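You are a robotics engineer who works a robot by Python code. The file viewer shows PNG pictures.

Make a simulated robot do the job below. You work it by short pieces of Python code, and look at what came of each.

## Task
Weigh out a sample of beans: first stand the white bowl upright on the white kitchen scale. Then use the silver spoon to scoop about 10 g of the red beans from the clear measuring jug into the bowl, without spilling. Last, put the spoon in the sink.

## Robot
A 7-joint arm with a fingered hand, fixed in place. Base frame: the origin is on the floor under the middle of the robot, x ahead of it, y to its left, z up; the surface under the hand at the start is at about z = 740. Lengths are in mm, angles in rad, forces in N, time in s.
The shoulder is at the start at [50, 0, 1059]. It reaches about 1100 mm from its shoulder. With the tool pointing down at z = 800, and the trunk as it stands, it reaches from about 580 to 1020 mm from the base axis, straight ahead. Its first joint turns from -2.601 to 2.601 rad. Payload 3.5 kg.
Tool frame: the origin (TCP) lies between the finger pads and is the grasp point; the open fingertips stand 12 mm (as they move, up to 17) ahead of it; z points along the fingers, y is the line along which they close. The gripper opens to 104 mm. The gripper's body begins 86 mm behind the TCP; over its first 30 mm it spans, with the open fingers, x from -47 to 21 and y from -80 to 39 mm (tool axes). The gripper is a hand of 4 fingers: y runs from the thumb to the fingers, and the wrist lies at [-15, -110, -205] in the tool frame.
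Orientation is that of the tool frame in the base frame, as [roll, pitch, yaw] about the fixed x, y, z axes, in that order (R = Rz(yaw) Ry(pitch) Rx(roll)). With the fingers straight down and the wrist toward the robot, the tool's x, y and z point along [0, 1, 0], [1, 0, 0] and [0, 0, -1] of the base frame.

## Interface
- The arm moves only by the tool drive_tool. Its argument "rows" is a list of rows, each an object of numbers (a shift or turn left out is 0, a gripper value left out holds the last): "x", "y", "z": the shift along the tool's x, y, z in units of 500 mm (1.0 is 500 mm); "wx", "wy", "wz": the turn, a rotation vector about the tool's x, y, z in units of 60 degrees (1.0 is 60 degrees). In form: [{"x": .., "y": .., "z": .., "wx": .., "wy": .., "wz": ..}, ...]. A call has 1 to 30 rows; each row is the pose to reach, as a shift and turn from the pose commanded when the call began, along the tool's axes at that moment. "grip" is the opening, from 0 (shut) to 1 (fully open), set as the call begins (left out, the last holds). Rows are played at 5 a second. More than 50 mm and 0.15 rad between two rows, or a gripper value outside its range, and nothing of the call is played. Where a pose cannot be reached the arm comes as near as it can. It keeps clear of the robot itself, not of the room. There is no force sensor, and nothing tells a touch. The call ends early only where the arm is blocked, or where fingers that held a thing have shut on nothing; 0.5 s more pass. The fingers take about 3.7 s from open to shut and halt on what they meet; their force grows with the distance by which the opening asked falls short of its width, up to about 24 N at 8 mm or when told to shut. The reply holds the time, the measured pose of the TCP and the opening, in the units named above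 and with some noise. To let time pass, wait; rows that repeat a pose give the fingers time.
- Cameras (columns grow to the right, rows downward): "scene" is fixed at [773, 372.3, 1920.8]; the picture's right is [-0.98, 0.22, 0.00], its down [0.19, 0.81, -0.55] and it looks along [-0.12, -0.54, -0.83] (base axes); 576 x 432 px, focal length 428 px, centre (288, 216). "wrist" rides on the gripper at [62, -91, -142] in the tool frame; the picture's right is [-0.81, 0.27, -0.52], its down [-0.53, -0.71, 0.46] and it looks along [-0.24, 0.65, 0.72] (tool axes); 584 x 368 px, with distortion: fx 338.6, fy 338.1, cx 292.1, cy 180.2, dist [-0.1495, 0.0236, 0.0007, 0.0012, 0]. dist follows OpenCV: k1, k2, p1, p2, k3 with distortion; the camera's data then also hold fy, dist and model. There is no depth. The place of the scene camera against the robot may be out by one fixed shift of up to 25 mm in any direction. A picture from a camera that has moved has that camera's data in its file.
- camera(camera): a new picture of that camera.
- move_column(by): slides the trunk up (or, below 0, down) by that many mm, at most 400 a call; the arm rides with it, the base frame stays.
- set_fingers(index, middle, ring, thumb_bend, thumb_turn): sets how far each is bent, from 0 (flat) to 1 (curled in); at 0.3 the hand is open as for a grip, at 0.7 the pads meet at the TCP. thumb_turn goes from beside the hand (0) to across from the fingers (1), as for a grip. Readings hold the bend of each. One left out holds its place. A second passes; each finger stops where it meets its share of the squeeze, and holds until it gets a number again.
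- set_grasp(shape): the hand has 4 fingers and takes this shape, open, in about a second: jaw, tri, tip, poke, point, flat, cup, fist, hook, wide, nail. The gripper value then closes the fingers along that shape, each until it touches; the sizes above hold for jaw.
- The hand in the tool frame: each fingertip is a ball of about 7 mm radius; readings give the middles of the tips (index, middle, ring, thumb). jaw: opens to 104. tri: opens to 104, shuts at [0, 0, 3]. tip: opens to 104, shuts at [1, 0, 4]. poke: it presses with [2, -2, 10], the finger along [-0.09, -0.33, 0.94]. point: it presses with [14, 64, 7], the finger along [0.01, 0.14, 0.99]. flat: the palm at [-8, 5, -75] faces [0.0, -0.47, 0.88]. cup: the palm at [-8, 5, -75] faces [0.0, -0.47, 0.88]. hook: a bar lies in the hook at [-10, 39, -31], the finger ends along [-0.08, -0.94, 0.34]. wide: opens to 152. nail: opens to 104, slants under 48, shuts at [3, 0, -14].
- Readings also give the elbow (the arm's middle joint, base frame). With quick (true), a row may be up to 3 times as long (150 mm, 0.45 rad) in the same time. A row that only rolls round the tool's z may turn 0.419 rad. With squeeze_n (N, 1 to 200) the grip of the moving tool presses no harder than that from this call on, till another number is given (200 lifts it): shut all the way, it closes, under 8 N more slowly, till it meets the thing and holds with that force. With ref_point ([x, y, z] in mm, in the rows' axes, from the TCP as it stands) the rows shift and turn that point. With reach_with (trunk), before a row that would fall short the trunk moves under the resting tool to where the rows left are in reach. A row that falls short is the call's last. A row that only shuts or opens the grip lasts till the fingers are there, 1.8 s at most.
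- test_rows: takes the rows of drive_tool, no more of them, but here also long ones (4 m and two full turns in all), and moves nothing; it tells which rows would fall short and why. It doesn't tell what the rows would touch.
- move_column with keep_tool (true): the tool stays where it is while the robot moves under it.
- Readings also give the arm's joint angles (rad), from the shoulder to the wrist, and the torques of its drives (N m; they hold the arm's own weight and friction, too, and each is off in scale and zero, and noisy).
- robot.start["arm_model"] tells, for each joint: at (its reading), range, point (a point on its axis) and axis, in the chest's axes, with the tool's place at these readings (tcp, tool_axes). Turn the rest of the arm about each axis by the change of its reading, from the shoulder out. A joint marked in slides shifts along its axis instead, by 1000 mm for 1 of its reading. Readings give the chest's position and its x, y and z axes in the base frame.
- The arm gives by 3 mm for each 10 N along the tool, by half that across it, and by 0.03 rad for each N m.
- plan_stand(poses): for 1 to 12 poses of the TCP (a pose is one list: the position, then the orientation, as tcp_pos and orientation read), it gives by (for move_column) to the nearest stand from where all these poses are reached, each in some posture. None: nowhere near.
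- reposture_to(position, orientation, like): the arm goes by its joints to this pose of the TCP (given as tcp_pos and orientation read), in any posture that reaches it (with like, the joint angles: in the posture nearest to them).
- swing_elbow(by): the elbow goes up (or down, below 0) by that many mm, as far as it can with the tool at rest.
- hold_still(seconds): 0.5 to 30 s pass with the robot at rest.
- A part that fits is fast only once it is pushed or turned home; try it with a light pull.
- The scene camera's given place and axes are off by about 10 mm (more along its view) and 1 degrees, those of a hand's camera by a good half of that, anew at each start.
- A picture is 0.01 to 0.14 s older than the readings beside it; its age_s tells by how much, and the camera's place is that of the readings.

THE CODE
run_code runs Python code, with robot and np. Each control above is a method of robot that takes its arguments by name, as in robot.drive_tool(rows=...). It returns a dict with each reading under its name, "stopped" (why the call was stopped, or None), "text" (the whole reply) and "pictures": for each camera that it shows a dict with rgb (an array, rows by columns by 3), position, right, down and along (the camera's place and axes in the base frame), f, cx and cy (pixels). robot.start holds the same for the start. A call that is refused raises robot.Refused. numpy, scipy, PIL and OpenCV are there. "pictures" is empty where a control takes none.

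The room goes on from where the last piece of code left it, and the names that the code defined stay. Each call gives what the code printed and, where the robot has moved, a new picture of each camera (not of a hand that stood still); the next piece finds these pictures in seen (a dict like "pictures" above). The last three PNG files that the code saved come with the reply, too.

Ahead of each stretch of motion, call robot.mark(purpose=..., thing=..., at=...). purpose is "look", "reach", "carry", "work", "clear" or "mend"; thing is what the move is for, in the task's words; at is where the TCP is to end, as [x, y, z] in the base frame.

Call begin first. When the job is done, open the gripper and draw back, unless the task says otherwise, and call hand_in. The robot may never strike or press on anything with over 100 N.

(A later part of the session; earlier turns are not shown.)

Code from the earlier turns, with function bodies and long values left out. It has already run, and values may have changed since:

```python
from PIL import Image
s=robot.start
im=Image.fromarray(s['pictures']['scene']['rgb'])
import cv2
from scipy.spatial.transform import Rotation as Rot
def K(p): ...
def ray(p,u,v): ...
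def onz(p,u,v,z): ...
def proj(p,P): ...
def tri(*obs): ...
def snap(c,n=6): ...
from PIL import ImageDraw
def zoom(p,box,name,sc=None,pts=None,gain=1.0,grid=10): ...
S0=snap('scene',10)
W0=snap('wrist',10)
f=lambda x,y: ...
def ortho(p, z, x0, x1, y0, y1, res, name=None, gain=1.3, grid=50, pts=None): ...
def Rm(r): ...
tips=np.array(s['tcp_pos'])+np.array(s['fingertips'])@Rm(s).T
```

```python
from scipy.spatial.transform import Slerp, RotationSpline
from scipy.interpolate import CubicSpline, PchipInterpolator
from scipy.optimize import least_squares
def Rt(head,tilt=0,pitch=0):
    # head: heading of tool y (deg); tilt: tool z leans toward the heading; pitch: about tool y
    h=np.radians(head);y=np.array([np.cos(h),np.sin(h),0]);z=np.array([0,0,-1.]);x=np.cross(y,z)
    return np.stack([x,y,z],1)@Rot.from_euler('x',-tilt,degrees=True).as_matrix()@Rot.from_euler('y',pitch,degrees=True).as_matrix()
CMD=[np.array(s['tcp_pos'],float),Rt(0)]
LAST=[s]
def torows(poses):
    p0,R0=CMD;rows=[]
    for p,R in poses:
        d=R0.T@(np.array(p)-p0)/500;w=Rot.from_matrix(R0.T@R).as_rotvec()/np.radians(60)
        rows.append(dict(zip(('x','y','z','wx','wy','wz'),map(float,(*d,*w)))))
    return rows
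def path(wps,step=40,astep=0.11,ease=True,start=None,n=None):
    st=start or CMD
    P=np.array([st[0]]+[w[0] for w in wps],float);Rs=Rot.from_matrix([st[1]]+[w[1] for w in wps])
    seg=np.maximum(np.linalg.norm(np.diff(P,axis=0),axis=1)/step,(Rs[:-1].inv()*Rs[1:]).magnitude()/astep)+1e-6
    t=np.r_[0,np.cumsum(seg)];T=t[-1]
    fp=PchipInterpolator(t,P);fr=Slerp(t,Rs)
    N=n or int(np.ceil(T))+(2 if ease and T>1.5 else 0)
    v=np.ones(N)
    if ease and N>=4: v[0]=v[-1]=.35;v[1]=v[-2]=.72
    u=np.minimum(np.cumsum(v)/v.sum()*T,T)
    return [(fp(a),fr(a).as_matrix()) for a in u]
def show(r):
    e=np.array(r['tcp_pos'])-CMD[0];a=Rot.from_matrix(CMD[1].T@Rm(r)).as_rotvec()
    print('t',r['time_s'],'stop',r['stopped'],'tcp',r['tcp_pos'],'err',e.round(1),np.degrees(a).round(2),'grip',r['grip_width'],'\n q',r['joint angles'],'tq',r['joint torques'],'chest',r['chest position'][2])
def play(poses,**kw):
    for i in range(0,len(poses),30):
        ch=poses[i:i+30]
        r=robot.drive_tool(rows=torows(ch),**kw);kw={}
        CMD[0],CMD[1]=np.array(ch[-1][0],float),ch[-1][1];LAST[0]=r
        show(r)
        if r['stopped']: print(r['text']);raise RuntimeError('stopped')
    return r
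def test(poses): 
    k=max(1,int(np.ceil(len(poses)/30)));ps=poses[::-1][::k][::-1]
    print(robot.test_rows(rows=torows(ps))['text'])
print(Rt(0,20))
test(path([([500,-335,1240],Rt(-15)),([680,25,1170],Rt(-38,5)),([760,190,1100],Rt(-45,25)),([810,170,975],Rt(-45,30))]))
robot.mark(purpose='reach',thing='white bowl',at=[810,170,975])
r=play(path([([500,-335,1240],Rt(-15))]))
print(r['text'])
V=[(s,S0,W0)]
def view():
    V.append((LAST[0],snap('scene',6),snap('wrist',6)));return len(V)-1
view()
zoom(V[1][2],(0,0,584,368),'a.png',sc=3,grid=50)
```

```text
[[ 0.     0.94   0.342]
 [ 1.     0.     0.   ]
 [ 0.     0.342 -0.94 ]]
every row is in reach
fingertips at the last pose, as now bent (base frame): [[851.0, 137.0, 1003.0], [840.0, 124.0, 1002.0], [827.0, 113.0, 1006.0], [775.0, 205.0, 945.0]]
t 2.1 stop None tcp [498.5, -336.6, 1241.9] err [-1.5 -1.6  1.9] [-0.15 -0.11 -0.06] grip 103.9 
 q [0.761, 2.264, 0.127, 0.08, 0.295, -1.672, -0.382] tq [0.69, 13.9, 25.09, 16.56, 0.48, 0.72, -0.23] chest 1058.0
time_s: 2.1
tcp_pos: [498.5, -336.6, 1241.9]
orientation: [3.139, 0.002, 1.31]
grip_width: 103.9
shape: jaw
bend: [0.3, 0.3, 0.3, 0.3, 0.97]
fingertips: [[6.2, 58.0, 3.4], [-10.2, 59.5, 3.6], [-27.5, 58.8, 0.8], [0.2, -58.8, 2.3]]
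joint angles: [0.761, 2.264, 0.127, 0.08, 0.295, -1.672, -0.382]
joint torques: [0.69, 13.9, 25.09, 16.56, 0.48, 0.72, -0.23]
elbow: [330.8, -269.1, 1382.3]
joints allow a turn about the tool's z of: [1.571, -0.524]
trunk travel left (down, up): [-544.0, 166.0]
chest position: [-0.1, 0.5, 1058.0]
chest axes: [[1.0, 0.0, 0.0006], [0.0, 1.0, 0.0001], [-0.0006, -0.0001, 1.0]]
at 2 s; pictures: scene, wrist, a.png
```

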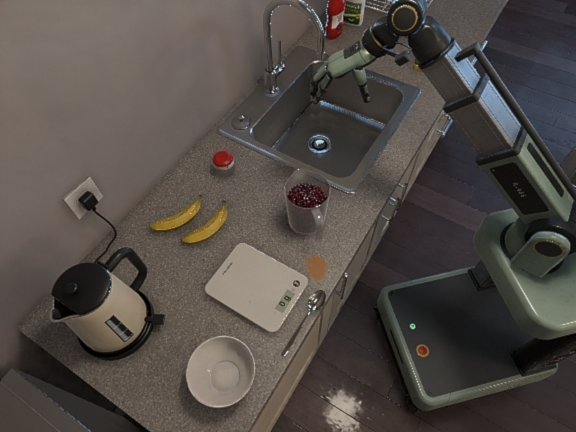

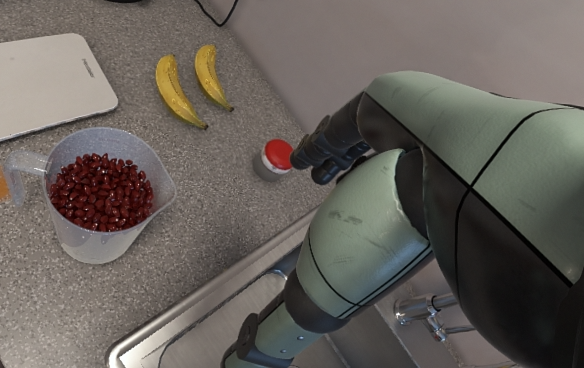

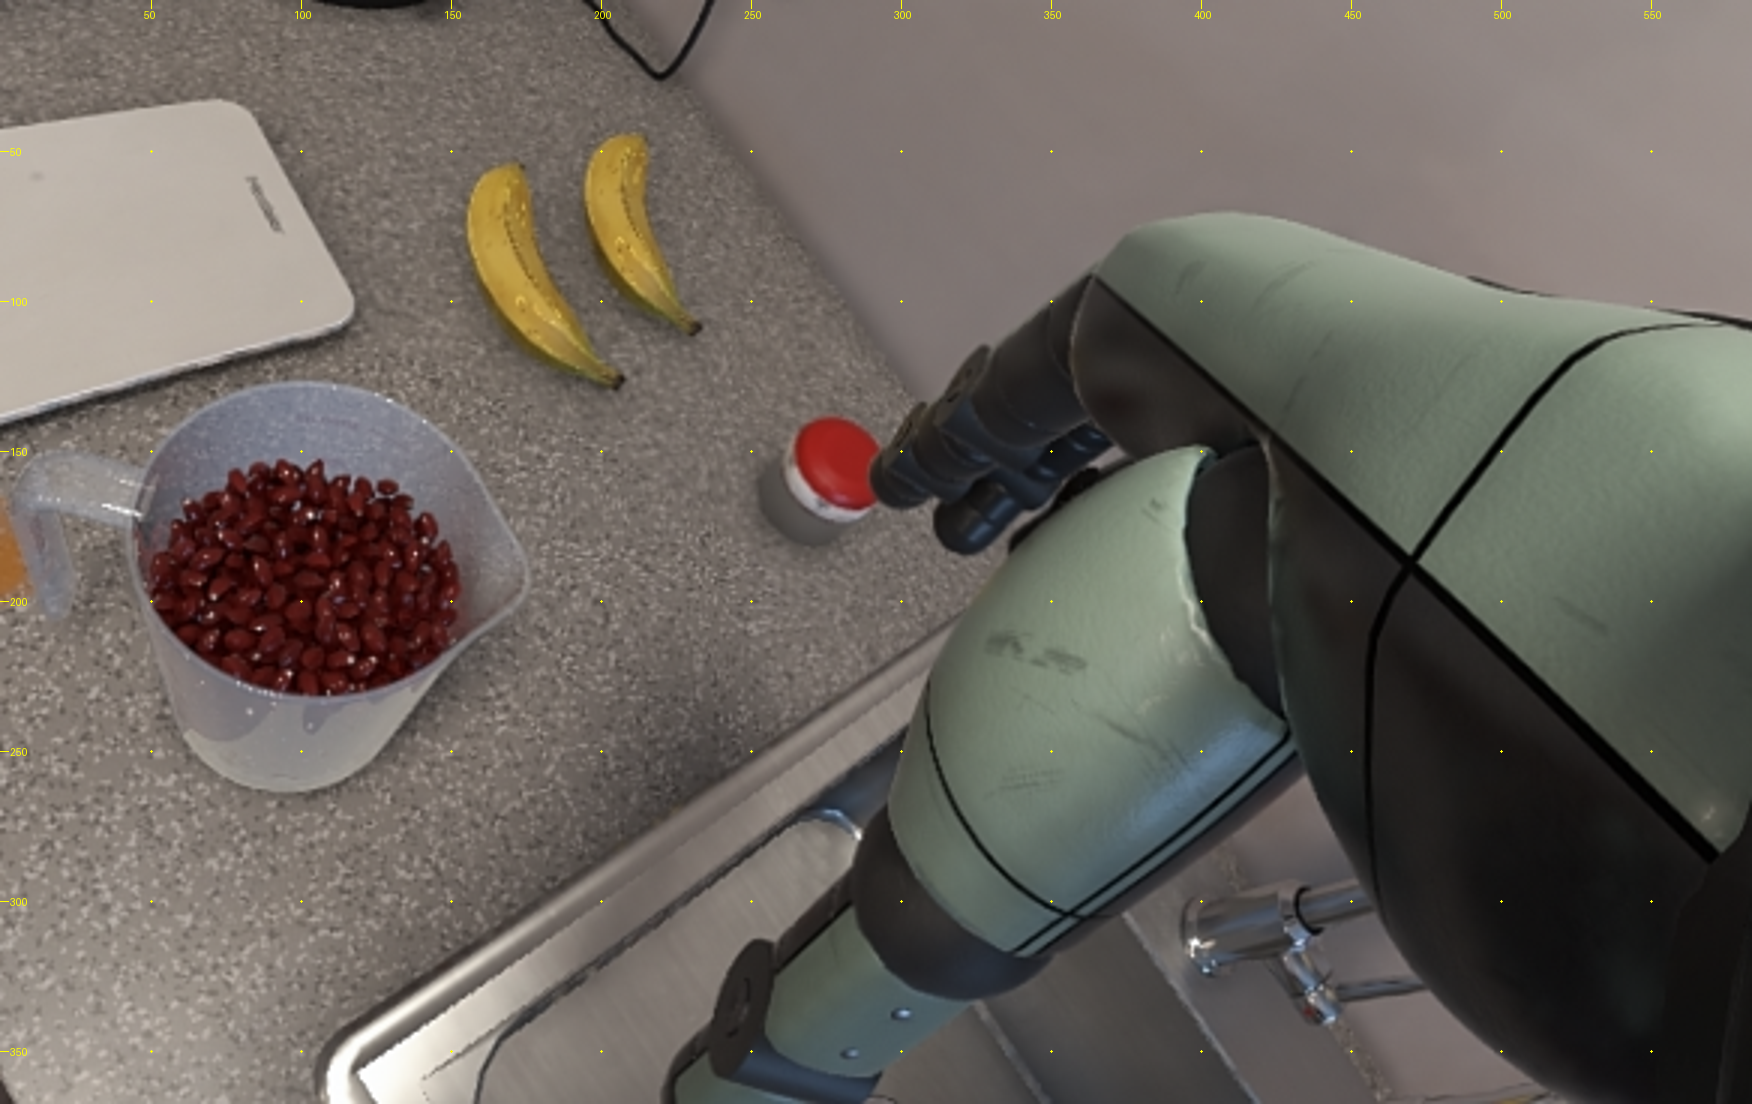

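```python
Rs0=Rm(s)
camT=np.mean([Rm(v[0]).T@(v[2]['position']-v[0]['tcp_pos']) for v in V],0)
camR=np.mean([Rm(v[0]).T@np.array([v[2][k] for k in('right','down','along')]).T for v in V],0)
print(camT,camR)
def wcam(p,R,T=None,C=None):
    T=camT if T is None else T;C=camR if C is None else C
    q=dict(W0);q['position']=np.array(p)+R@T;M=R@C
    q['right'],q['down'],q['along']=M.T;return q
pts=np.array([[592,-28,935],[727,104,935],[858,195,990],[785,122,990],[930,122,990],[858,47,990],[805,175,990]])
for p,R in [([620,-70,1210],Rt(-25)),([670,30,1190],Rt(-30)),([700,80,1170],Rt(-33,5)),([740,140,1140],Rt(-38,10)),([765,185,1080],Rt(-45,25))]:
    print(p,proj(wcam(p,R),pts).round().tolist())
```

```text
[  60.593  -92.967 -140.957] [[-0.81  -0.533 -0.242]
 [ 0.275 -0.712  0.647]
 [-0.517  0.457  0.723]]
[620, -70, 1210] [[132.0, 340.0], [27.0, 208.0], [-24.0, 71.0], [20.0, 136.0], [57.0, 46.0], [103.0, 102.0], [-24.0, 111.0]]
[670, 30, 1190] [[231.0, 378.0], [107.0, 262.0], [32.0, 122.0], [96.0, 191.0], [109.0, 84.0], [169.0, 142.0], [43.0, 168.0]]
[700, 80, 1170] [[282.0, 410.0], [146.0, 304.0], [58.0, 159.0], [135.0, 230.0], [132.0, 115.0], [199.0, 173.0], [76.0, 209.0]]
[740, 140, 1140] [[352.0, 427.0], [210.0, 343.0], [105.0, 201.0], [199.0, 269.0], [169.0, 146.0], [244.0, 201.0], [136.0, 254.0]]
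[765, 185, 1080] [[422.0, 429.0], [276.0, 371.0], [148.0, 220.0], [262.0, 284.0], [189.0, 164.0], [274.0, 216.0], [199.0, 274.0]]
at 2 s; pictures: none, as the robot has not moved
```

```python
r=play(path([([630,-50,1200],Rt(-27))]),grip=0.42)
view()
r=play(path([([725,120,1145],Rt(-37,10))]))
view()
zoom(V[2][2],(0,0,584,368),'a.png',sc=3,grid=50)
zoom(V[3][2],(0,0,584,368),'b.png',sc=3,grid=50)
print(r['fingertips'])
```

```text
t 5.2 stop None tcp [630.3, -51.1, 1200.3] err [ 0.3 -1.1  0.3] [ 0.09 -0.29 -0.14] grip 41.6 
 q [0.03, 2.203, 0.115, 0.073, -0.26, -1.606, 0.347] tq [0.78, 14.94, 23.93, 15.78, -0.01, 0.64, -0.24] chest 1058.7
t 7.3 stop None tcp [726.3, 120.1, 1146.7] err [1.3 0.1 1.7] [-0.06 -0.1  -0.07] grip 41.6 
 q [-0.337, 2.004, 0.143, 0.103, -0.656, -1.491, 0.859] tq [0.05, 16.9, 17.04, 10.52, -0.4, 0.62, -0.18] chest 1058.7
[[5.8, 29.4, 4.0], [-11.2, 29.5, 4.0], [-27.2, 30.1, -0.8], [0.0, -30.6, 2.8]]
at 7 s; pictures: scene, wrist, a.png, b.png
```

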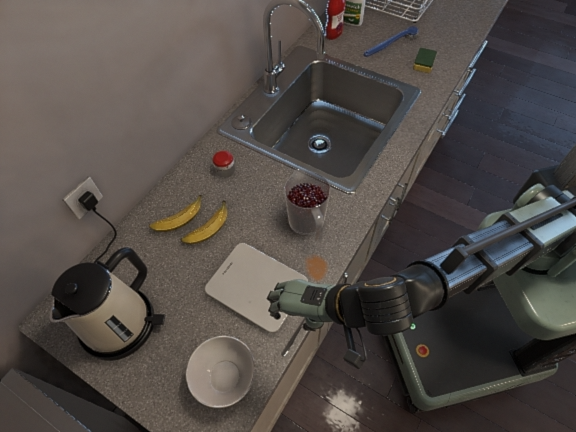

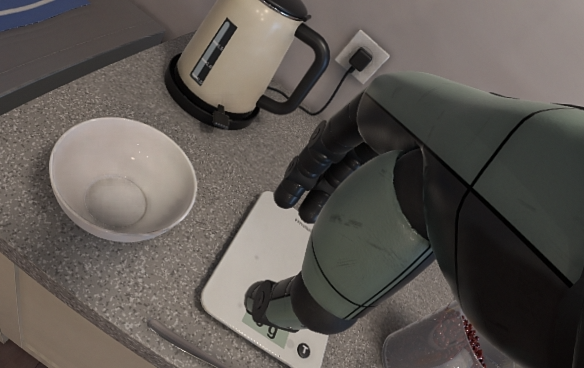

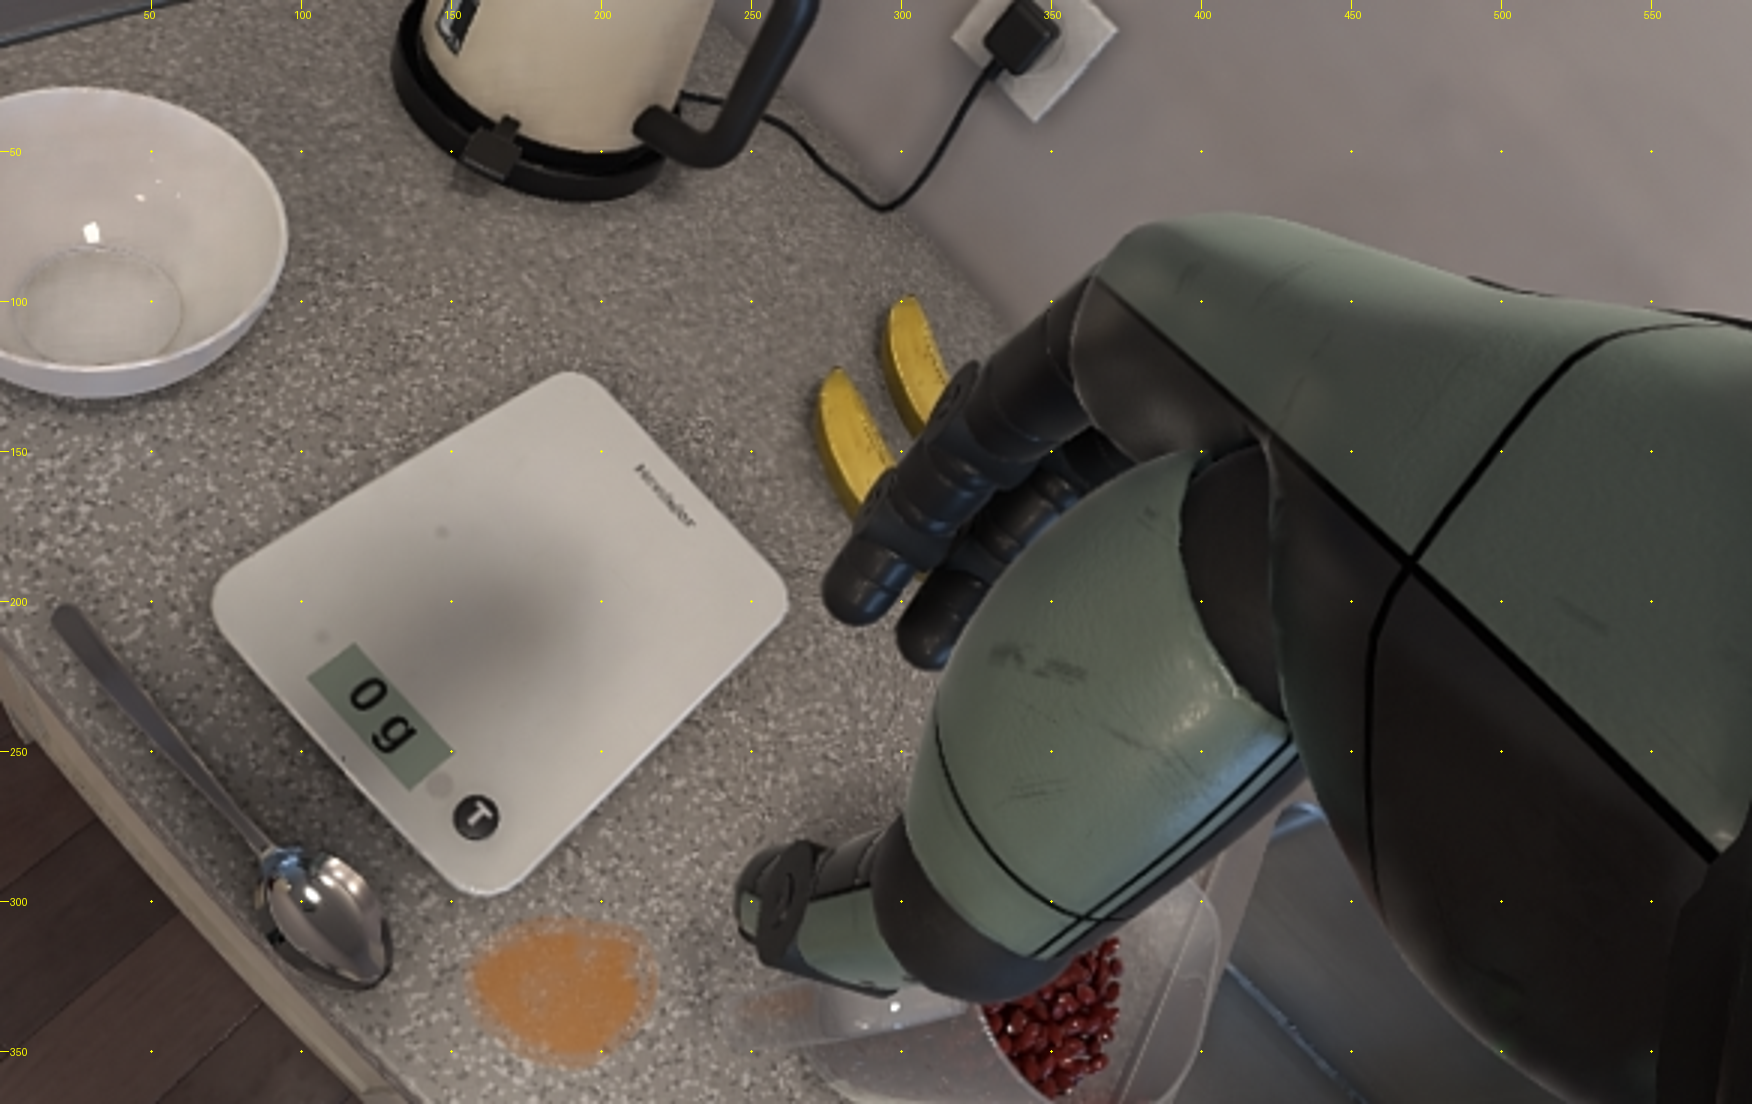

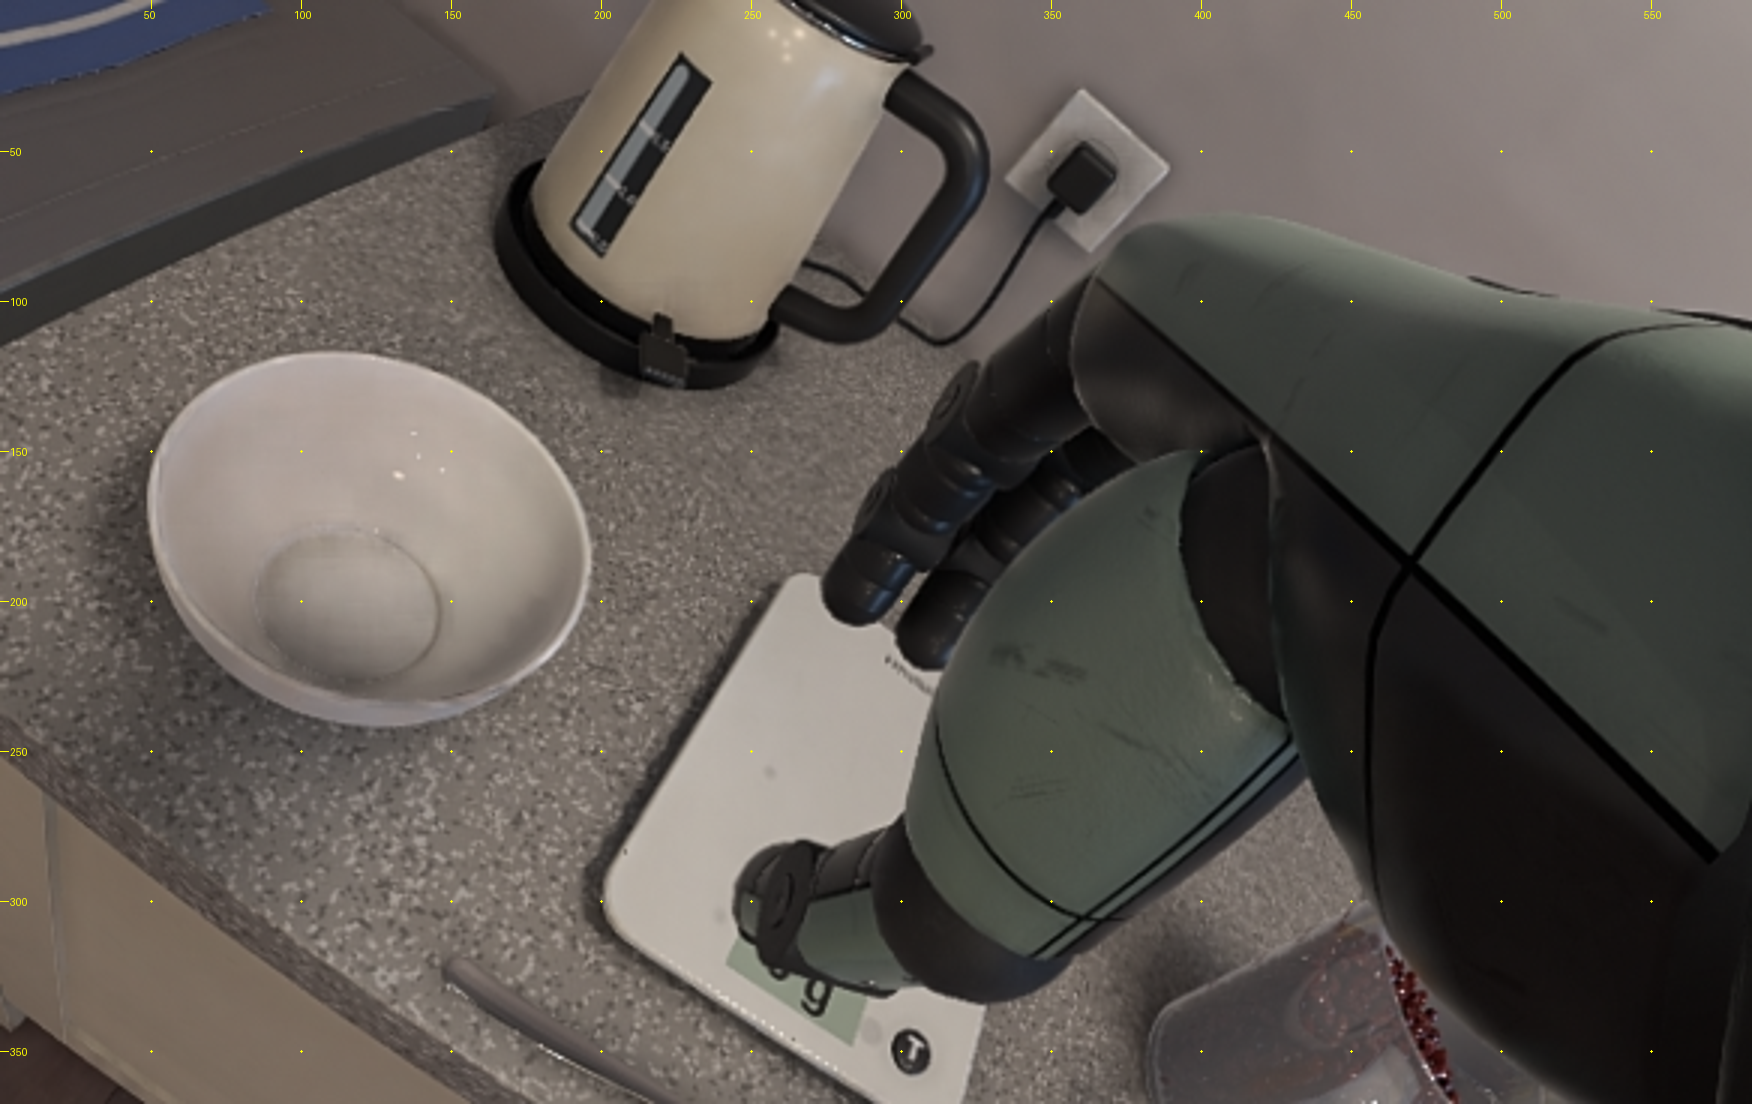

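```python
g=lambda x,y:(x/3-.5,y/3-.5)
Wv=[v[2] for v in V]
man={ 'T':{2:g(476,817),3:g(910.5,1052),'s':(296,283)},
 'spot':{1:g(37,176),2:g(441,532),3:g(769,772),'s':(249.3,301.5)},
 'dispA':{2:g(307,678),3:g(725,963),'s':(274.3,308)},
 'dispB':{2:g(411,790),3:g(854,1046),'s':(282,312.5)},
 'ban1':{0:g(655,212),1:g(695,328),'s':g(601,589)},
 'ban2':{0:g(562,230),1:g(617,381),'s':g(672,605)},
 'red':{0:g(745,331),1:g(837,460),'s':g(668,474)},
 'sockR':{2:g(1118,30),3:g(1170,169),'s':g(268,530)},
 'sockL':{2:g(951,36),3:g(1005,178),'s':g(238,657)},
 'cord':{0:g(704,33),1:g(661,76),2:g(883,209),3:g(940,343)},
 'spoonend':{2:g(58,609),3:g(447,966),'s':(282,355.5)},
}
man['dispA']['s']=(282,312.5);man['dispB']['s']=(294.7,293)
for n,m in man.items():
    print(n,tri(*[(Wv[k],*uv) for k,uv in m.items() if k!='s']),tri(*[(S0 if k=='s' else Wv[k],*uv) for k,uv in m.items()]))
ims=[]
for i,v in enumerate(V):
    tp=np.array(v[0]['tcp_pos'])+np.array(v[0]['fingertips'])@Rm(v[0]).T
    uv=proj(v[1],tp);c=uv.mean(0).astype(int);print(i,uv.round(1).tolist(),proj(v[2],tp).round(1).tolist())
    if i: zoom(v[1],(c[0]-40,c[1]-35,c[0]+40,c[1]+25),'abc'[i-1]+'.png',sc=12,pts=uv,gain=1.7)
```

```text
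T (array([678.038, -33.187, 932.485]), [1.8, 1.8]) (array([669.21 , -34.297, 953.063]), [6.1, 16.4, 21.8])
spot (array([800.692, -10.487, 932.738]), [2.7, 0.4, 3.0]) (array([788.073, -15.026, 949.112]), [4.3, 7.4, 16.5, 20.9])
dispA (array([728.898,  35.31 , 933.085]), [1.9, 1.9]) (array([716.49 ,  34.391, 962.658]), [2.4, 18.3, 19.9])
dispB (array([687.052,  -7.48 , 933.747]), [1.8, 1.8]) (array([677.805,  -8.461, 956.724]), [4.8, 16.9, 21.0])
ban1 (array([ 875.923, -363.019,  935.522]), [1.1, 1.1]) (array([ 855.718, -363.91 ,  955.494]), [3.9, 5.5, 4.4])
ban2 (array([ 811.88 , -325.915,  934.284]), [1.5, 1.5]) (array([ 793.033, -328.911,  956.495]), [4.8, 6.1, 5.8])
red (array([ 796.986, -456.897,  962.722]), [0.3, 0.3]) (array([ 774.791, -454.107,  988.699]), [4.9, 8.9, 8.7])
sockR (array([1124.815, -343.122, 1123.685]), [0.5, 0.5]) (array([1097.183, -328.294, 1134.998]), [4.1, 13.8, 17.7])
sockL (array([1177.217, -278.914, 1044.029]), [0.7, 0.7]) (array([1145.28 , -266.038, 1060.303]), [4.1, 15.1, 19.0])
cord (array([1129.688, -291.801,  921.425]), [3.3, 1.7, 1.4, 2.6]) (array([1129.688, -291.801,  921.425]), [3.3, 1.7, 1.4, 2.6])
spoonend (array([749.499, 130.716, 920.903]), [1.8, 1.8]) (array([734.269, 125.814, 959.723]), [3.2, 17.7, 15.1])
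0 [[328.3, 56.5], [325.9, 52.7], [324.4, 47.5], [372.4, 48.2]] [[309.5, 161.1], [330.0, 173.4], [352.8, 186.3], [256.4, 350.1]]
1 [[310.8, 107.7], [310.2, 102.8], [310.6, 96.8], [361.7, 106.9]] [[309.1, 160.5], [329.6, 172.9], [352.4, 185.8], [255.1, 350.0]]
2 [[295.7, 229.5], [297.6, 222.5], [299.2, 214.7], [326.0, 233.0]] [[298.8, 194.5], [321.6, 209.2], [347.2, 218.7], [277.0, 291.4]]
3 [[266.4, 327.7], [270.3, 319.5], [274.0, 311.1], [297.1, 339.4]] [[293.9, 196.9], [317.2, 211.7], [343.2, 221.4], [270.7, 296.1]]
at 7 s; pictures: a.png, b.png, c.png
```

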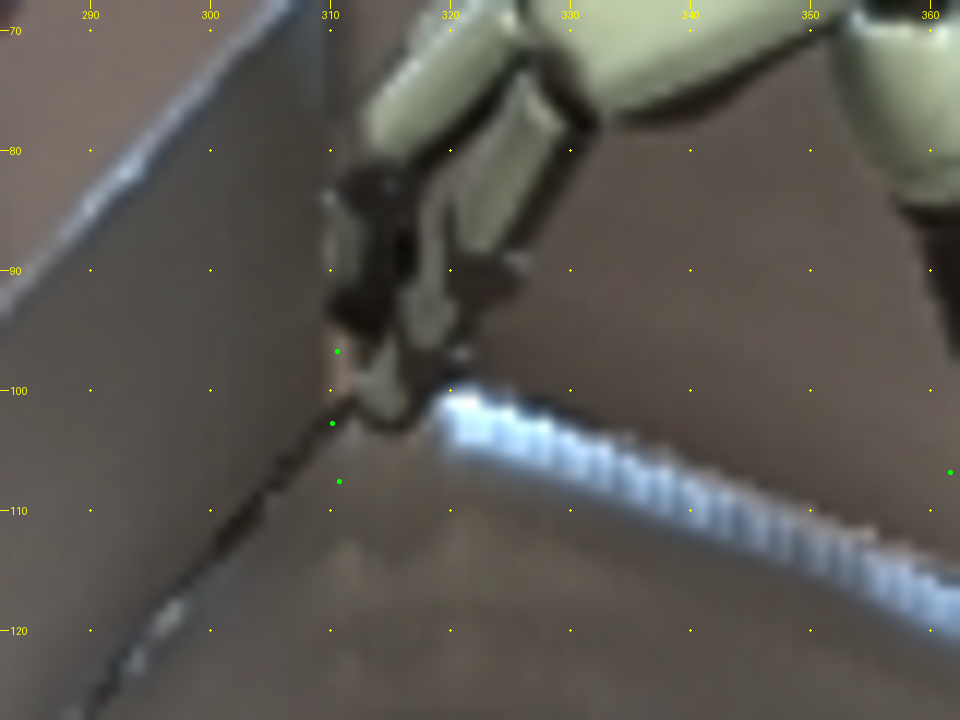

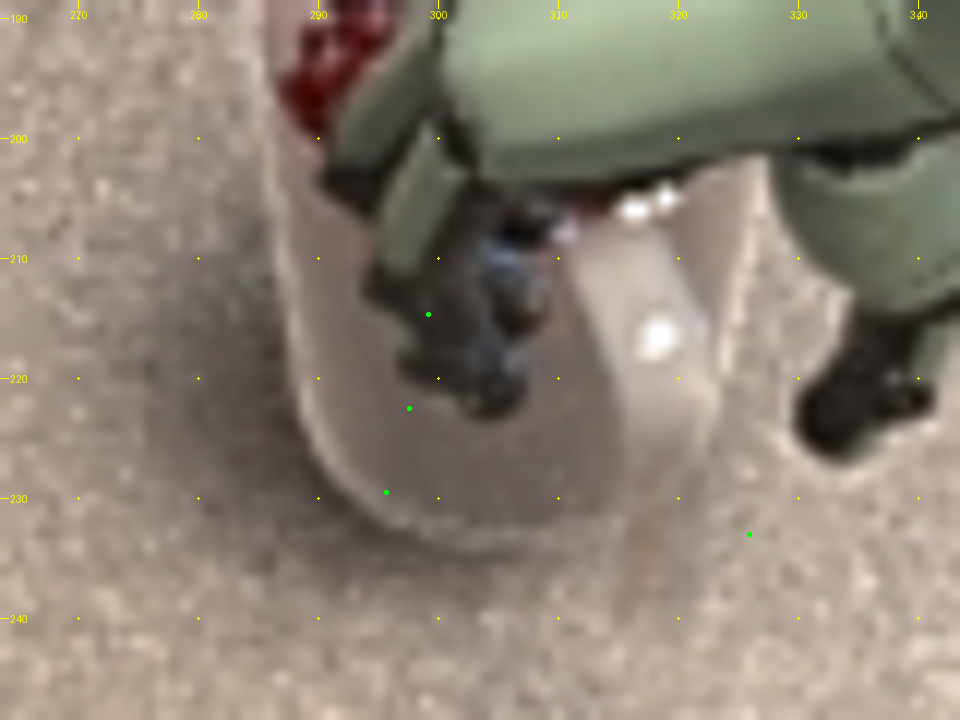

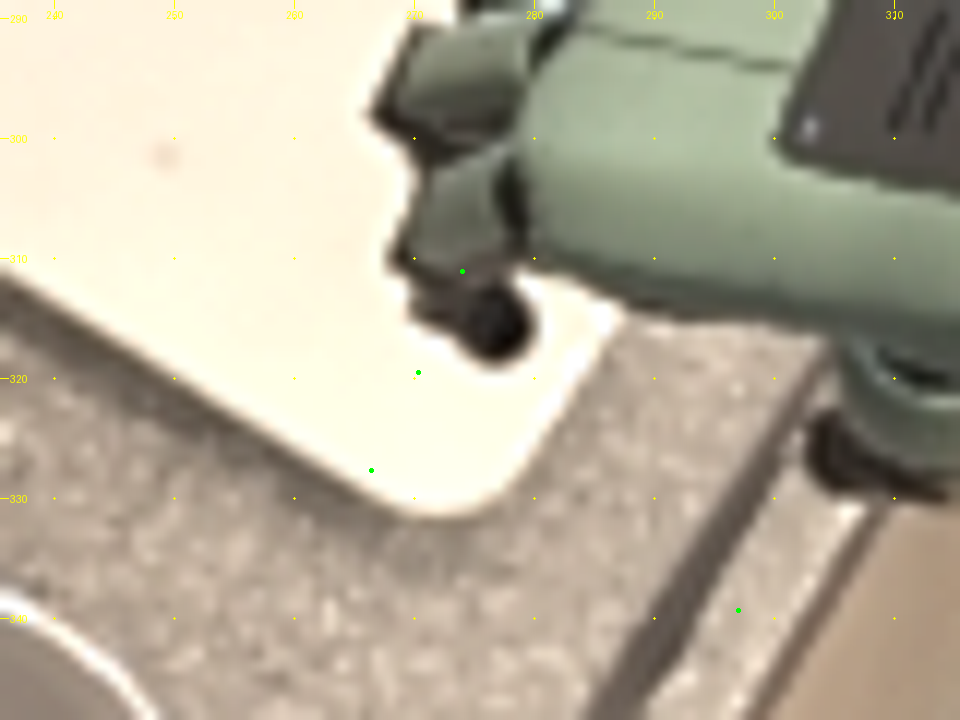

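```python
def CM(p): 
    M=np.array([p[k] for k in('right','down','along')]).T
    return Rot.from_matrix(M).as_matrix()
for v in V: print(Rm(v[0]).T@(v[2]['position']-v[0]['tcp_pos']), np.degrees(Rot.from_matrix(camR.T@Rm(v[0]).T@CM(v[2])).as_rotvec()))
w=s['pictures']['wrist'];print(Rm(s).T@(w['position']-s['tcp_pos']))
for i in range(4):
    q=robot.camera(camera='wrist');print(q.keys(),q['pictures']['wrist']['position'],q['pictures']['wrist']['along'])
print(r['pictures'].keys(), CMD[1].T@(V[3][2]['position']-CMD[0]))
```

```text
[  60.819  -93.212 -141.052] [0.052 0.008 0.046]
[  60.367  -92.721 -140.862] [-0.052 -0.008 -0.046]
[  61.865  -93.794 -142.162] [-0.191 -0.064 -0.05 ]
[  59.505  -89.951 -142.017] [-0.237 -0.062  0.001]
[  60.819  -93.212 -141.052]
dict_keys(['stopped', 'text', 'taken', 'pictures']) [ 671.6  236.  1270.7] [ 0.461 -0.652 -0.602]
dict_keys(['stopped', 'text', 'taken', 'pictures']) [ 671.6  236.  1270.7] [ 0.461 -0.652 -0.602]
dict_keys(['stopped', 'text', 'taken', 'pictures']) [ 671.6  236.  1270.7] [ 0.461 -0.652 -0.602]
dict_keys(['stopped', 'text', 'taken', 'pictures']) [ 671.6  236.  1270.7] [ 0.461 -0.652 -0.602]
dict_keys([]) [  60.505  -88.922 -143.318]
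at 7 s; pictures: none, as the robot has not moved
```

```python
camT=np.array([62,-91,-142.]);camR=Rot.from_matrix(camR).as_matrix()
def handmask():
    m=np.full((368,584),255,'u1')
    cv2.fillPoly(m,[np.array([[584,90],[400,60],[360,80],[310,115],[265,190],[280,240],[235,280],[210,368],[584,368]])],0);return m
HM=handmask()
def tex(p,z,box,res):
    a=ortho(p,z,*box,res).astype('f4');q=dict(p)
    q['rgb']=HM if 'dist' in p else np.full(p['rgb'].shape[:2],255,'u1')
    m=ortho(q,z,*box,res)>250
    gr=a.mean(2);hp=cv2.GaussianBlur(gr,(0,0),1.0)-cv2.GaussianBlur(gr,(0,0),4)
    return hp,m
def match(pa,pb,z,box=(400,1200,-650,350),res=1.0,h=18,sr=14,th=0.55):
    A,ma=tex(pa,z,box,res);B,mb=tex(pb,z,box,res);out=[]
    for i in range(h+sr,A.shape[0]-h-sr,24):
        for j in range(h+sr,A.shape[1]-h-sr,24):
            if not(ma[i-h:i+h,j-h:j+h].all() and mb[i-h:i+h,j-h:j+h].all()):continue
            t=A[i-h:i+h,j-h:j+h]
            if t.std()<1.5 or (t**4).mean()/t.var()**2>4.5:continue
            c=cv2.matchTemplate(B[i-h-sr:i+h+sr,j-h-sr:j+h+sr],t,cv2.TM_CCOEFF_NORMED)
            a,b=np.unravel_index(c.argmax(),c.shape)
            if c.max()<th or min(a,b)==0 or max(a,b)==2*sr:continue
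            da=a-sr+.5*(c[a-1,b]-c[a+1,b])/(c[a-1,b]-2*c[a,b]+c[a+1,b]);db=b-sr+.5*(c[a,b-1]-c[a,b+1])/(c[a,b-1]-2*c[a,b]+c[a,b+1])
            Pa=np.array([box[1]-i*res,box[3]-j*res,z]);Pb=Pa-[da*res,db*res,0]
            out.append((proj(pa,Pa)[0],proj(pb,Pb)[0],Pa,Pb-Pa,c.max()))
    return out
TM={}
for a,b in[(0,1),(1,2),(2,3),(0,2)]:
    TM[a,b]=match(Wv[a],Wv[b],915);d=np.array([m[3] for m in TM[a,b]]);print(a,b,len(d),np.median(d,0) if len(d) else'',d.std(0) if len(d) else'')
# fingertip observations: (view,finger,uv)
ftW=[(0,0,g(896,479)),(0,1,g(962,524)),(2,0,g(856,592)),(2,1,g(929,636))]
ftS=[(0,0,(331.3,49.8)),(0,3,(375.6,40.8)),(1,0,(315,100)),(2,0,(304,220.3)),(2,3,(333.3,223.3)),(3,0,(276.6,315.5)),(3,3,(306.2,326))]
def rv(w): return Rot.from_rotvec(np.radians(w)).as_matrix()
def mk(p,pos,M):
    q=dict(p);q['position']=pos;q['right'],q['down'],q['along']=M.T;return q
def toolpose(v):
    R1=CM(v[2])@camR.T;p1=v[2]['position']-R1@camT
    R2=Rm(v[0]);p2=np.array(v[0]['tcp_pos'])
    return (p1+p2)/2,Rot.from_matrix([R1,R2]).mean().as_matrix()
def bundle():
    nv=len(V);names=list(man);TP=[toolpose(v) for v in V]
    def cams(x):
        T=camT+x[0:3];C=camR@rv(x[3:6]);cs={};tp=[]
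        for i in range(nv):
            d=x[13+6*i:19+6*i];p=TP[i][0]+d[:3];R=TP[i][1]@rv(d[3:]);tp.append((p,R))
            cs[i]=mk(V[i][2],p+R@T,R@C)
        cs['s']=mk(S0,S0['position']+x[6:9],CM(S0)@rv(x[9:12]));return cs,tp,T,C
    def loc(k,uv):
        p=S0 if k=='s' else V[k][2];return np.array([np.linalg.solve(np.array([p[j] for j in('right','down','along')]).T,ray(p,*u)[1]) for u in uv])
    TL={k:(loc(k[0],[m[0] for m in ms]),loc(k[1],[m[1] for m in ms])) for k,ms in TM.items() if len(ms)>2}
    ML={n:{k:loc(k,[uv])[0] for k,uv in m.items()} for n,m in man.items()}
    def res(x,parts=False):
        cs,tp,T,C=cams(x);z=x[12];o={};Ms={k:np.array([c[j] for j in('right','down','along')]).T for k,c in cs.items()}
        o['pri']=np.r_[x[0:3]/4,x[3:6]/.5,x[6:9]/18,x[9:12]/.8,(x[13:].reshape(-1,6)/[.8,.8,.8,.12,.12,.12]).ravel()]
        for k,(la,lb) in TL.items():
            P=[]
            for kk,l in zip(k,(la,lb)):
                d=l@Ms[kk].T;c=cs[kk]['position'];P.append(c+d*((z-c[2])/d[:,2])[:,None])
            e=(P[0]-P[1])[:,:2].ravel()/.7;o[k]=np.sign(e)*np.sqrt(np.log1p(e*e))
        X={}
        for n,m in ML.items():
            A=np.zeros((3,3));b=np.zeros(3)
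            for k,l in m.items():
                d=Ms[k]@l;d/=np.linalg.norm(d);M=(np.eye(3)-np.outer(d,d))*(.3 if k=='s' else 1);A+=M;b+=M@cs[k]['position']
            X[n]=np.linalg.solve(A,b);o[n]=np.concatenate([proj(cs[k],X[n])[0]-uv for k,uv in man[n].items()])/.7
        o['fw']=np.concatenate([proj(cs[i],tp[i][0]+tp[i][1]@V[i][0]['fingertips'][f])[0]-uv for i,f,uv in ftW])/1.5
        o['fs']=np.concatenate([proj(cs['s'],tp[i][0]+tp[i][1]@V[i][0]['fingertips'][f])[0]-uv for i,f,uv in ftS])/.7
        return (o,X) if parts else np.concatenate(list(o.values()))
    x0=np.zeros(13+6*nv);x0[12]=915
    if 'XB' in globals(): x0[:len(XB)]=XB
    so=least_squares(res,x0,x_scale='jac');x=so.x;sd=np.sqrt(np.diag(np.linalg.inv(so.jac.T@so.jac)))
    print(x[:13],'\n',sd[:13]);print(x[13:].reshape(-1,6))
    o,X=res(x,True)
    for k,e in o.items(): print(k,len(e),round(float(np.sqrt((e**2).mean())),2),X.get(k,''))
    return x,cams(x),X
XB,(CS,TPs,cT,cR),XP=bundle()
```

```text
0 1 169 [ 3.419 -1.353  0.   ] [1.596 3.333 0.   ]
1 2 85 [3.218 0.322 0.   ] [2.827 3.866 0.   ]
2 3 82 [ 2.735 -1.904  0.   ] [1.838 2.726 0.   ]
0 2 18 [ 6.608 -1.583  0.   ] [0.848 2.069 0.   ]
[ -6.212   5.061   2.628  -0.348   0.547   0.049   8.057  18.193   7.93   -0.399  -0.687   1.033 912.868] 
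 [0.804 1.211 1.357 0.103 0.082 0.1   3.458 2.818 3.78  0.211 0.207 0.123 1.23 ]
[[ 0.238 -0.192  0.179 -0.065 -0.029  0.058]
 [ 0.108  0.323  0.169 -0.033  0.012 -0.046]
 [-0.256  0.122  0.172  0.051  0.053 -0.001]
 [-0.106 -0.29  -0.535  0.045 -0.05   0.015]]
pri 36 0.6 
(0, 1) 338 0.71 
(1, 2) 170 0.87 
(2, 3) 164 0.71 
(0, 2) 36 0.53 
T 6 0.16 [677.428 -44.229 931.251]
spot 8 0.12 [801.871 -23.71  930.476]
dispA 6 0.23 [729.103  23.414 930.355]
dispB 6 0.25 [686.781 -18.759 931.85 ]
ban1 6 0.55 [ 883.222 -377.09   931.522]
ban2 6 0.12 [ 818.599 -339.575  930.915]
red 6 0.67 [ 797.843 -469.464  965.403]
sockR 6 0.52 [1117.013 -351.58  1125.144]
sockL 6 0.18 [1172.459 -291.658 1044.331]
cord 8 0.23 [1129.591 -308.282  920.877]
spoonend 6 0.27 [751.151 118.867 915.678]
fw 8 0.49 
fs 14 0.49
at 7 s; pictures: none, as the robot has not moved
```

```python
ZC=XB[12]
def circ(c,r,n=72):
    a=np.linspace(0,2*np.pi,n,endpoint=False);return np.array(c)+np.stack([r*np.cos(a),r*np.sin(a),0*a],1)
def fitcirc(obs,x0,z=None):
    def res(x):
        zz=x[2] if z is None else z
        return np.r_[[np.linalg.norm(onz(p,*uv,zz)[:2]-x[:2])-x[3] for p,L in obs for uv in L],(x[2]-zz)]
    so=least_squares(res,x0);return so.x,np.sqrt((so.fun**2).mean())
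G=lambda L:[g(*a) for a in L]
zc=lambda L,x0,y0,sc:[(x0+a/sc-.5,y0+b/sc-.5) for a,b in L]
rimB=fitcirc([(CS[3],G([(148,495),(165,430),(220,378),(330,351),(430,370),(520,428),(575,495),(591,560),(577,622)])),
 (CS[2],G([(0,96),(80,86),(170,102),(245,152),(288,235),(268,298)])),
 (CS['s'],zc([(630,136),(142,630),(555,1080),(1042,555),(335,245),(930,268),(890,940),(270,965)],175,325,13))],[870,130,975,75]);print('bowl rim',rimB)
botB=fitcirc([(CS[3],G([(254,597),(340,528),(410,552),(440,615),(415,668),(290,662),(280,545)])),(CS[2],G([(20,300),(95,247),(160,268),(182,310),(160,350)])),(CS['s'],zc([(660,465),(840,640),(462,680),(620,872),(790,520)],175,325,13))],[870,130,920,30]);print('bowl floor',botB)
rimJ=fitcirc([(CS[1],G([(300,380),(220,395),(160,440),(131,520),(150,600),(210,668),(310,702),(390,688),(380,395),(440,435)])),
 (CS[0],zc([(440,148),(280,178),(140,270),(90,400),(130,545),(280,668),(540,718),(640,183),(780,265)],0,0,8)),
 (CS['s'],zc([(203,400),(240,530),(350,640),(520,685),(700,645),(810,520),(838,400)],270,160,14))],[610,-240,1050,55]);print('jug rim',rimJ)
botJ=fitcirc([(CS[1],G([(200,745),(240,780),(290,792),(340,785),(375,765)])),(CS[0],zc([(240,1095),(350,1175),(490,1198),(620,1170),(710,1105)],0,0,8)),(CS['s'],zc([(290,950),(380,1025),(490,1050),(600,1030)],270,160,14))],[610,-240,915,40],z=ZC+2);print('jug bottom',botJ)
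print('spout',tri((CS[1],*g(529,575)),(CS[0],114.8,76),(CS['s'],297,169)))
for k,n in((3,'a'),(1,'b')):
    zoom(CS[k],(0,100,300,368),n+'.png',sc=4,grid=50,pts=proj(CS[k],np.vstack([circ(c[0][:3],c[0][3],36) for c in((rimB,botB) if k==3 else (rimJ,botJ))])))
ortho(CS[2],931,580,920,-230,150,0.3,'c.png',grid=20);
```

```text
bowl rim (array([889.662, 134.837, 980.136,  74.898]), np.float64(0.6939387243512366))
bowl floor (array([888.916, 134.388, 923.941,  34.1  ]), np.float64(0.8306210852830346))
jug rim (array([ 602.289, -234.466, 1055.946,   59.023]), np.float64(1.134601970119686))
jug bottom (array([ 603.124, -235.916,  914.868,   52.022]), np.float64(1.2287785424714261))
spout (array([ 611.186, -303.652, 1057.352]), [1.9, 2.1, 1.5])
at 7 s; pictures: a.png, b.png, c.png
```

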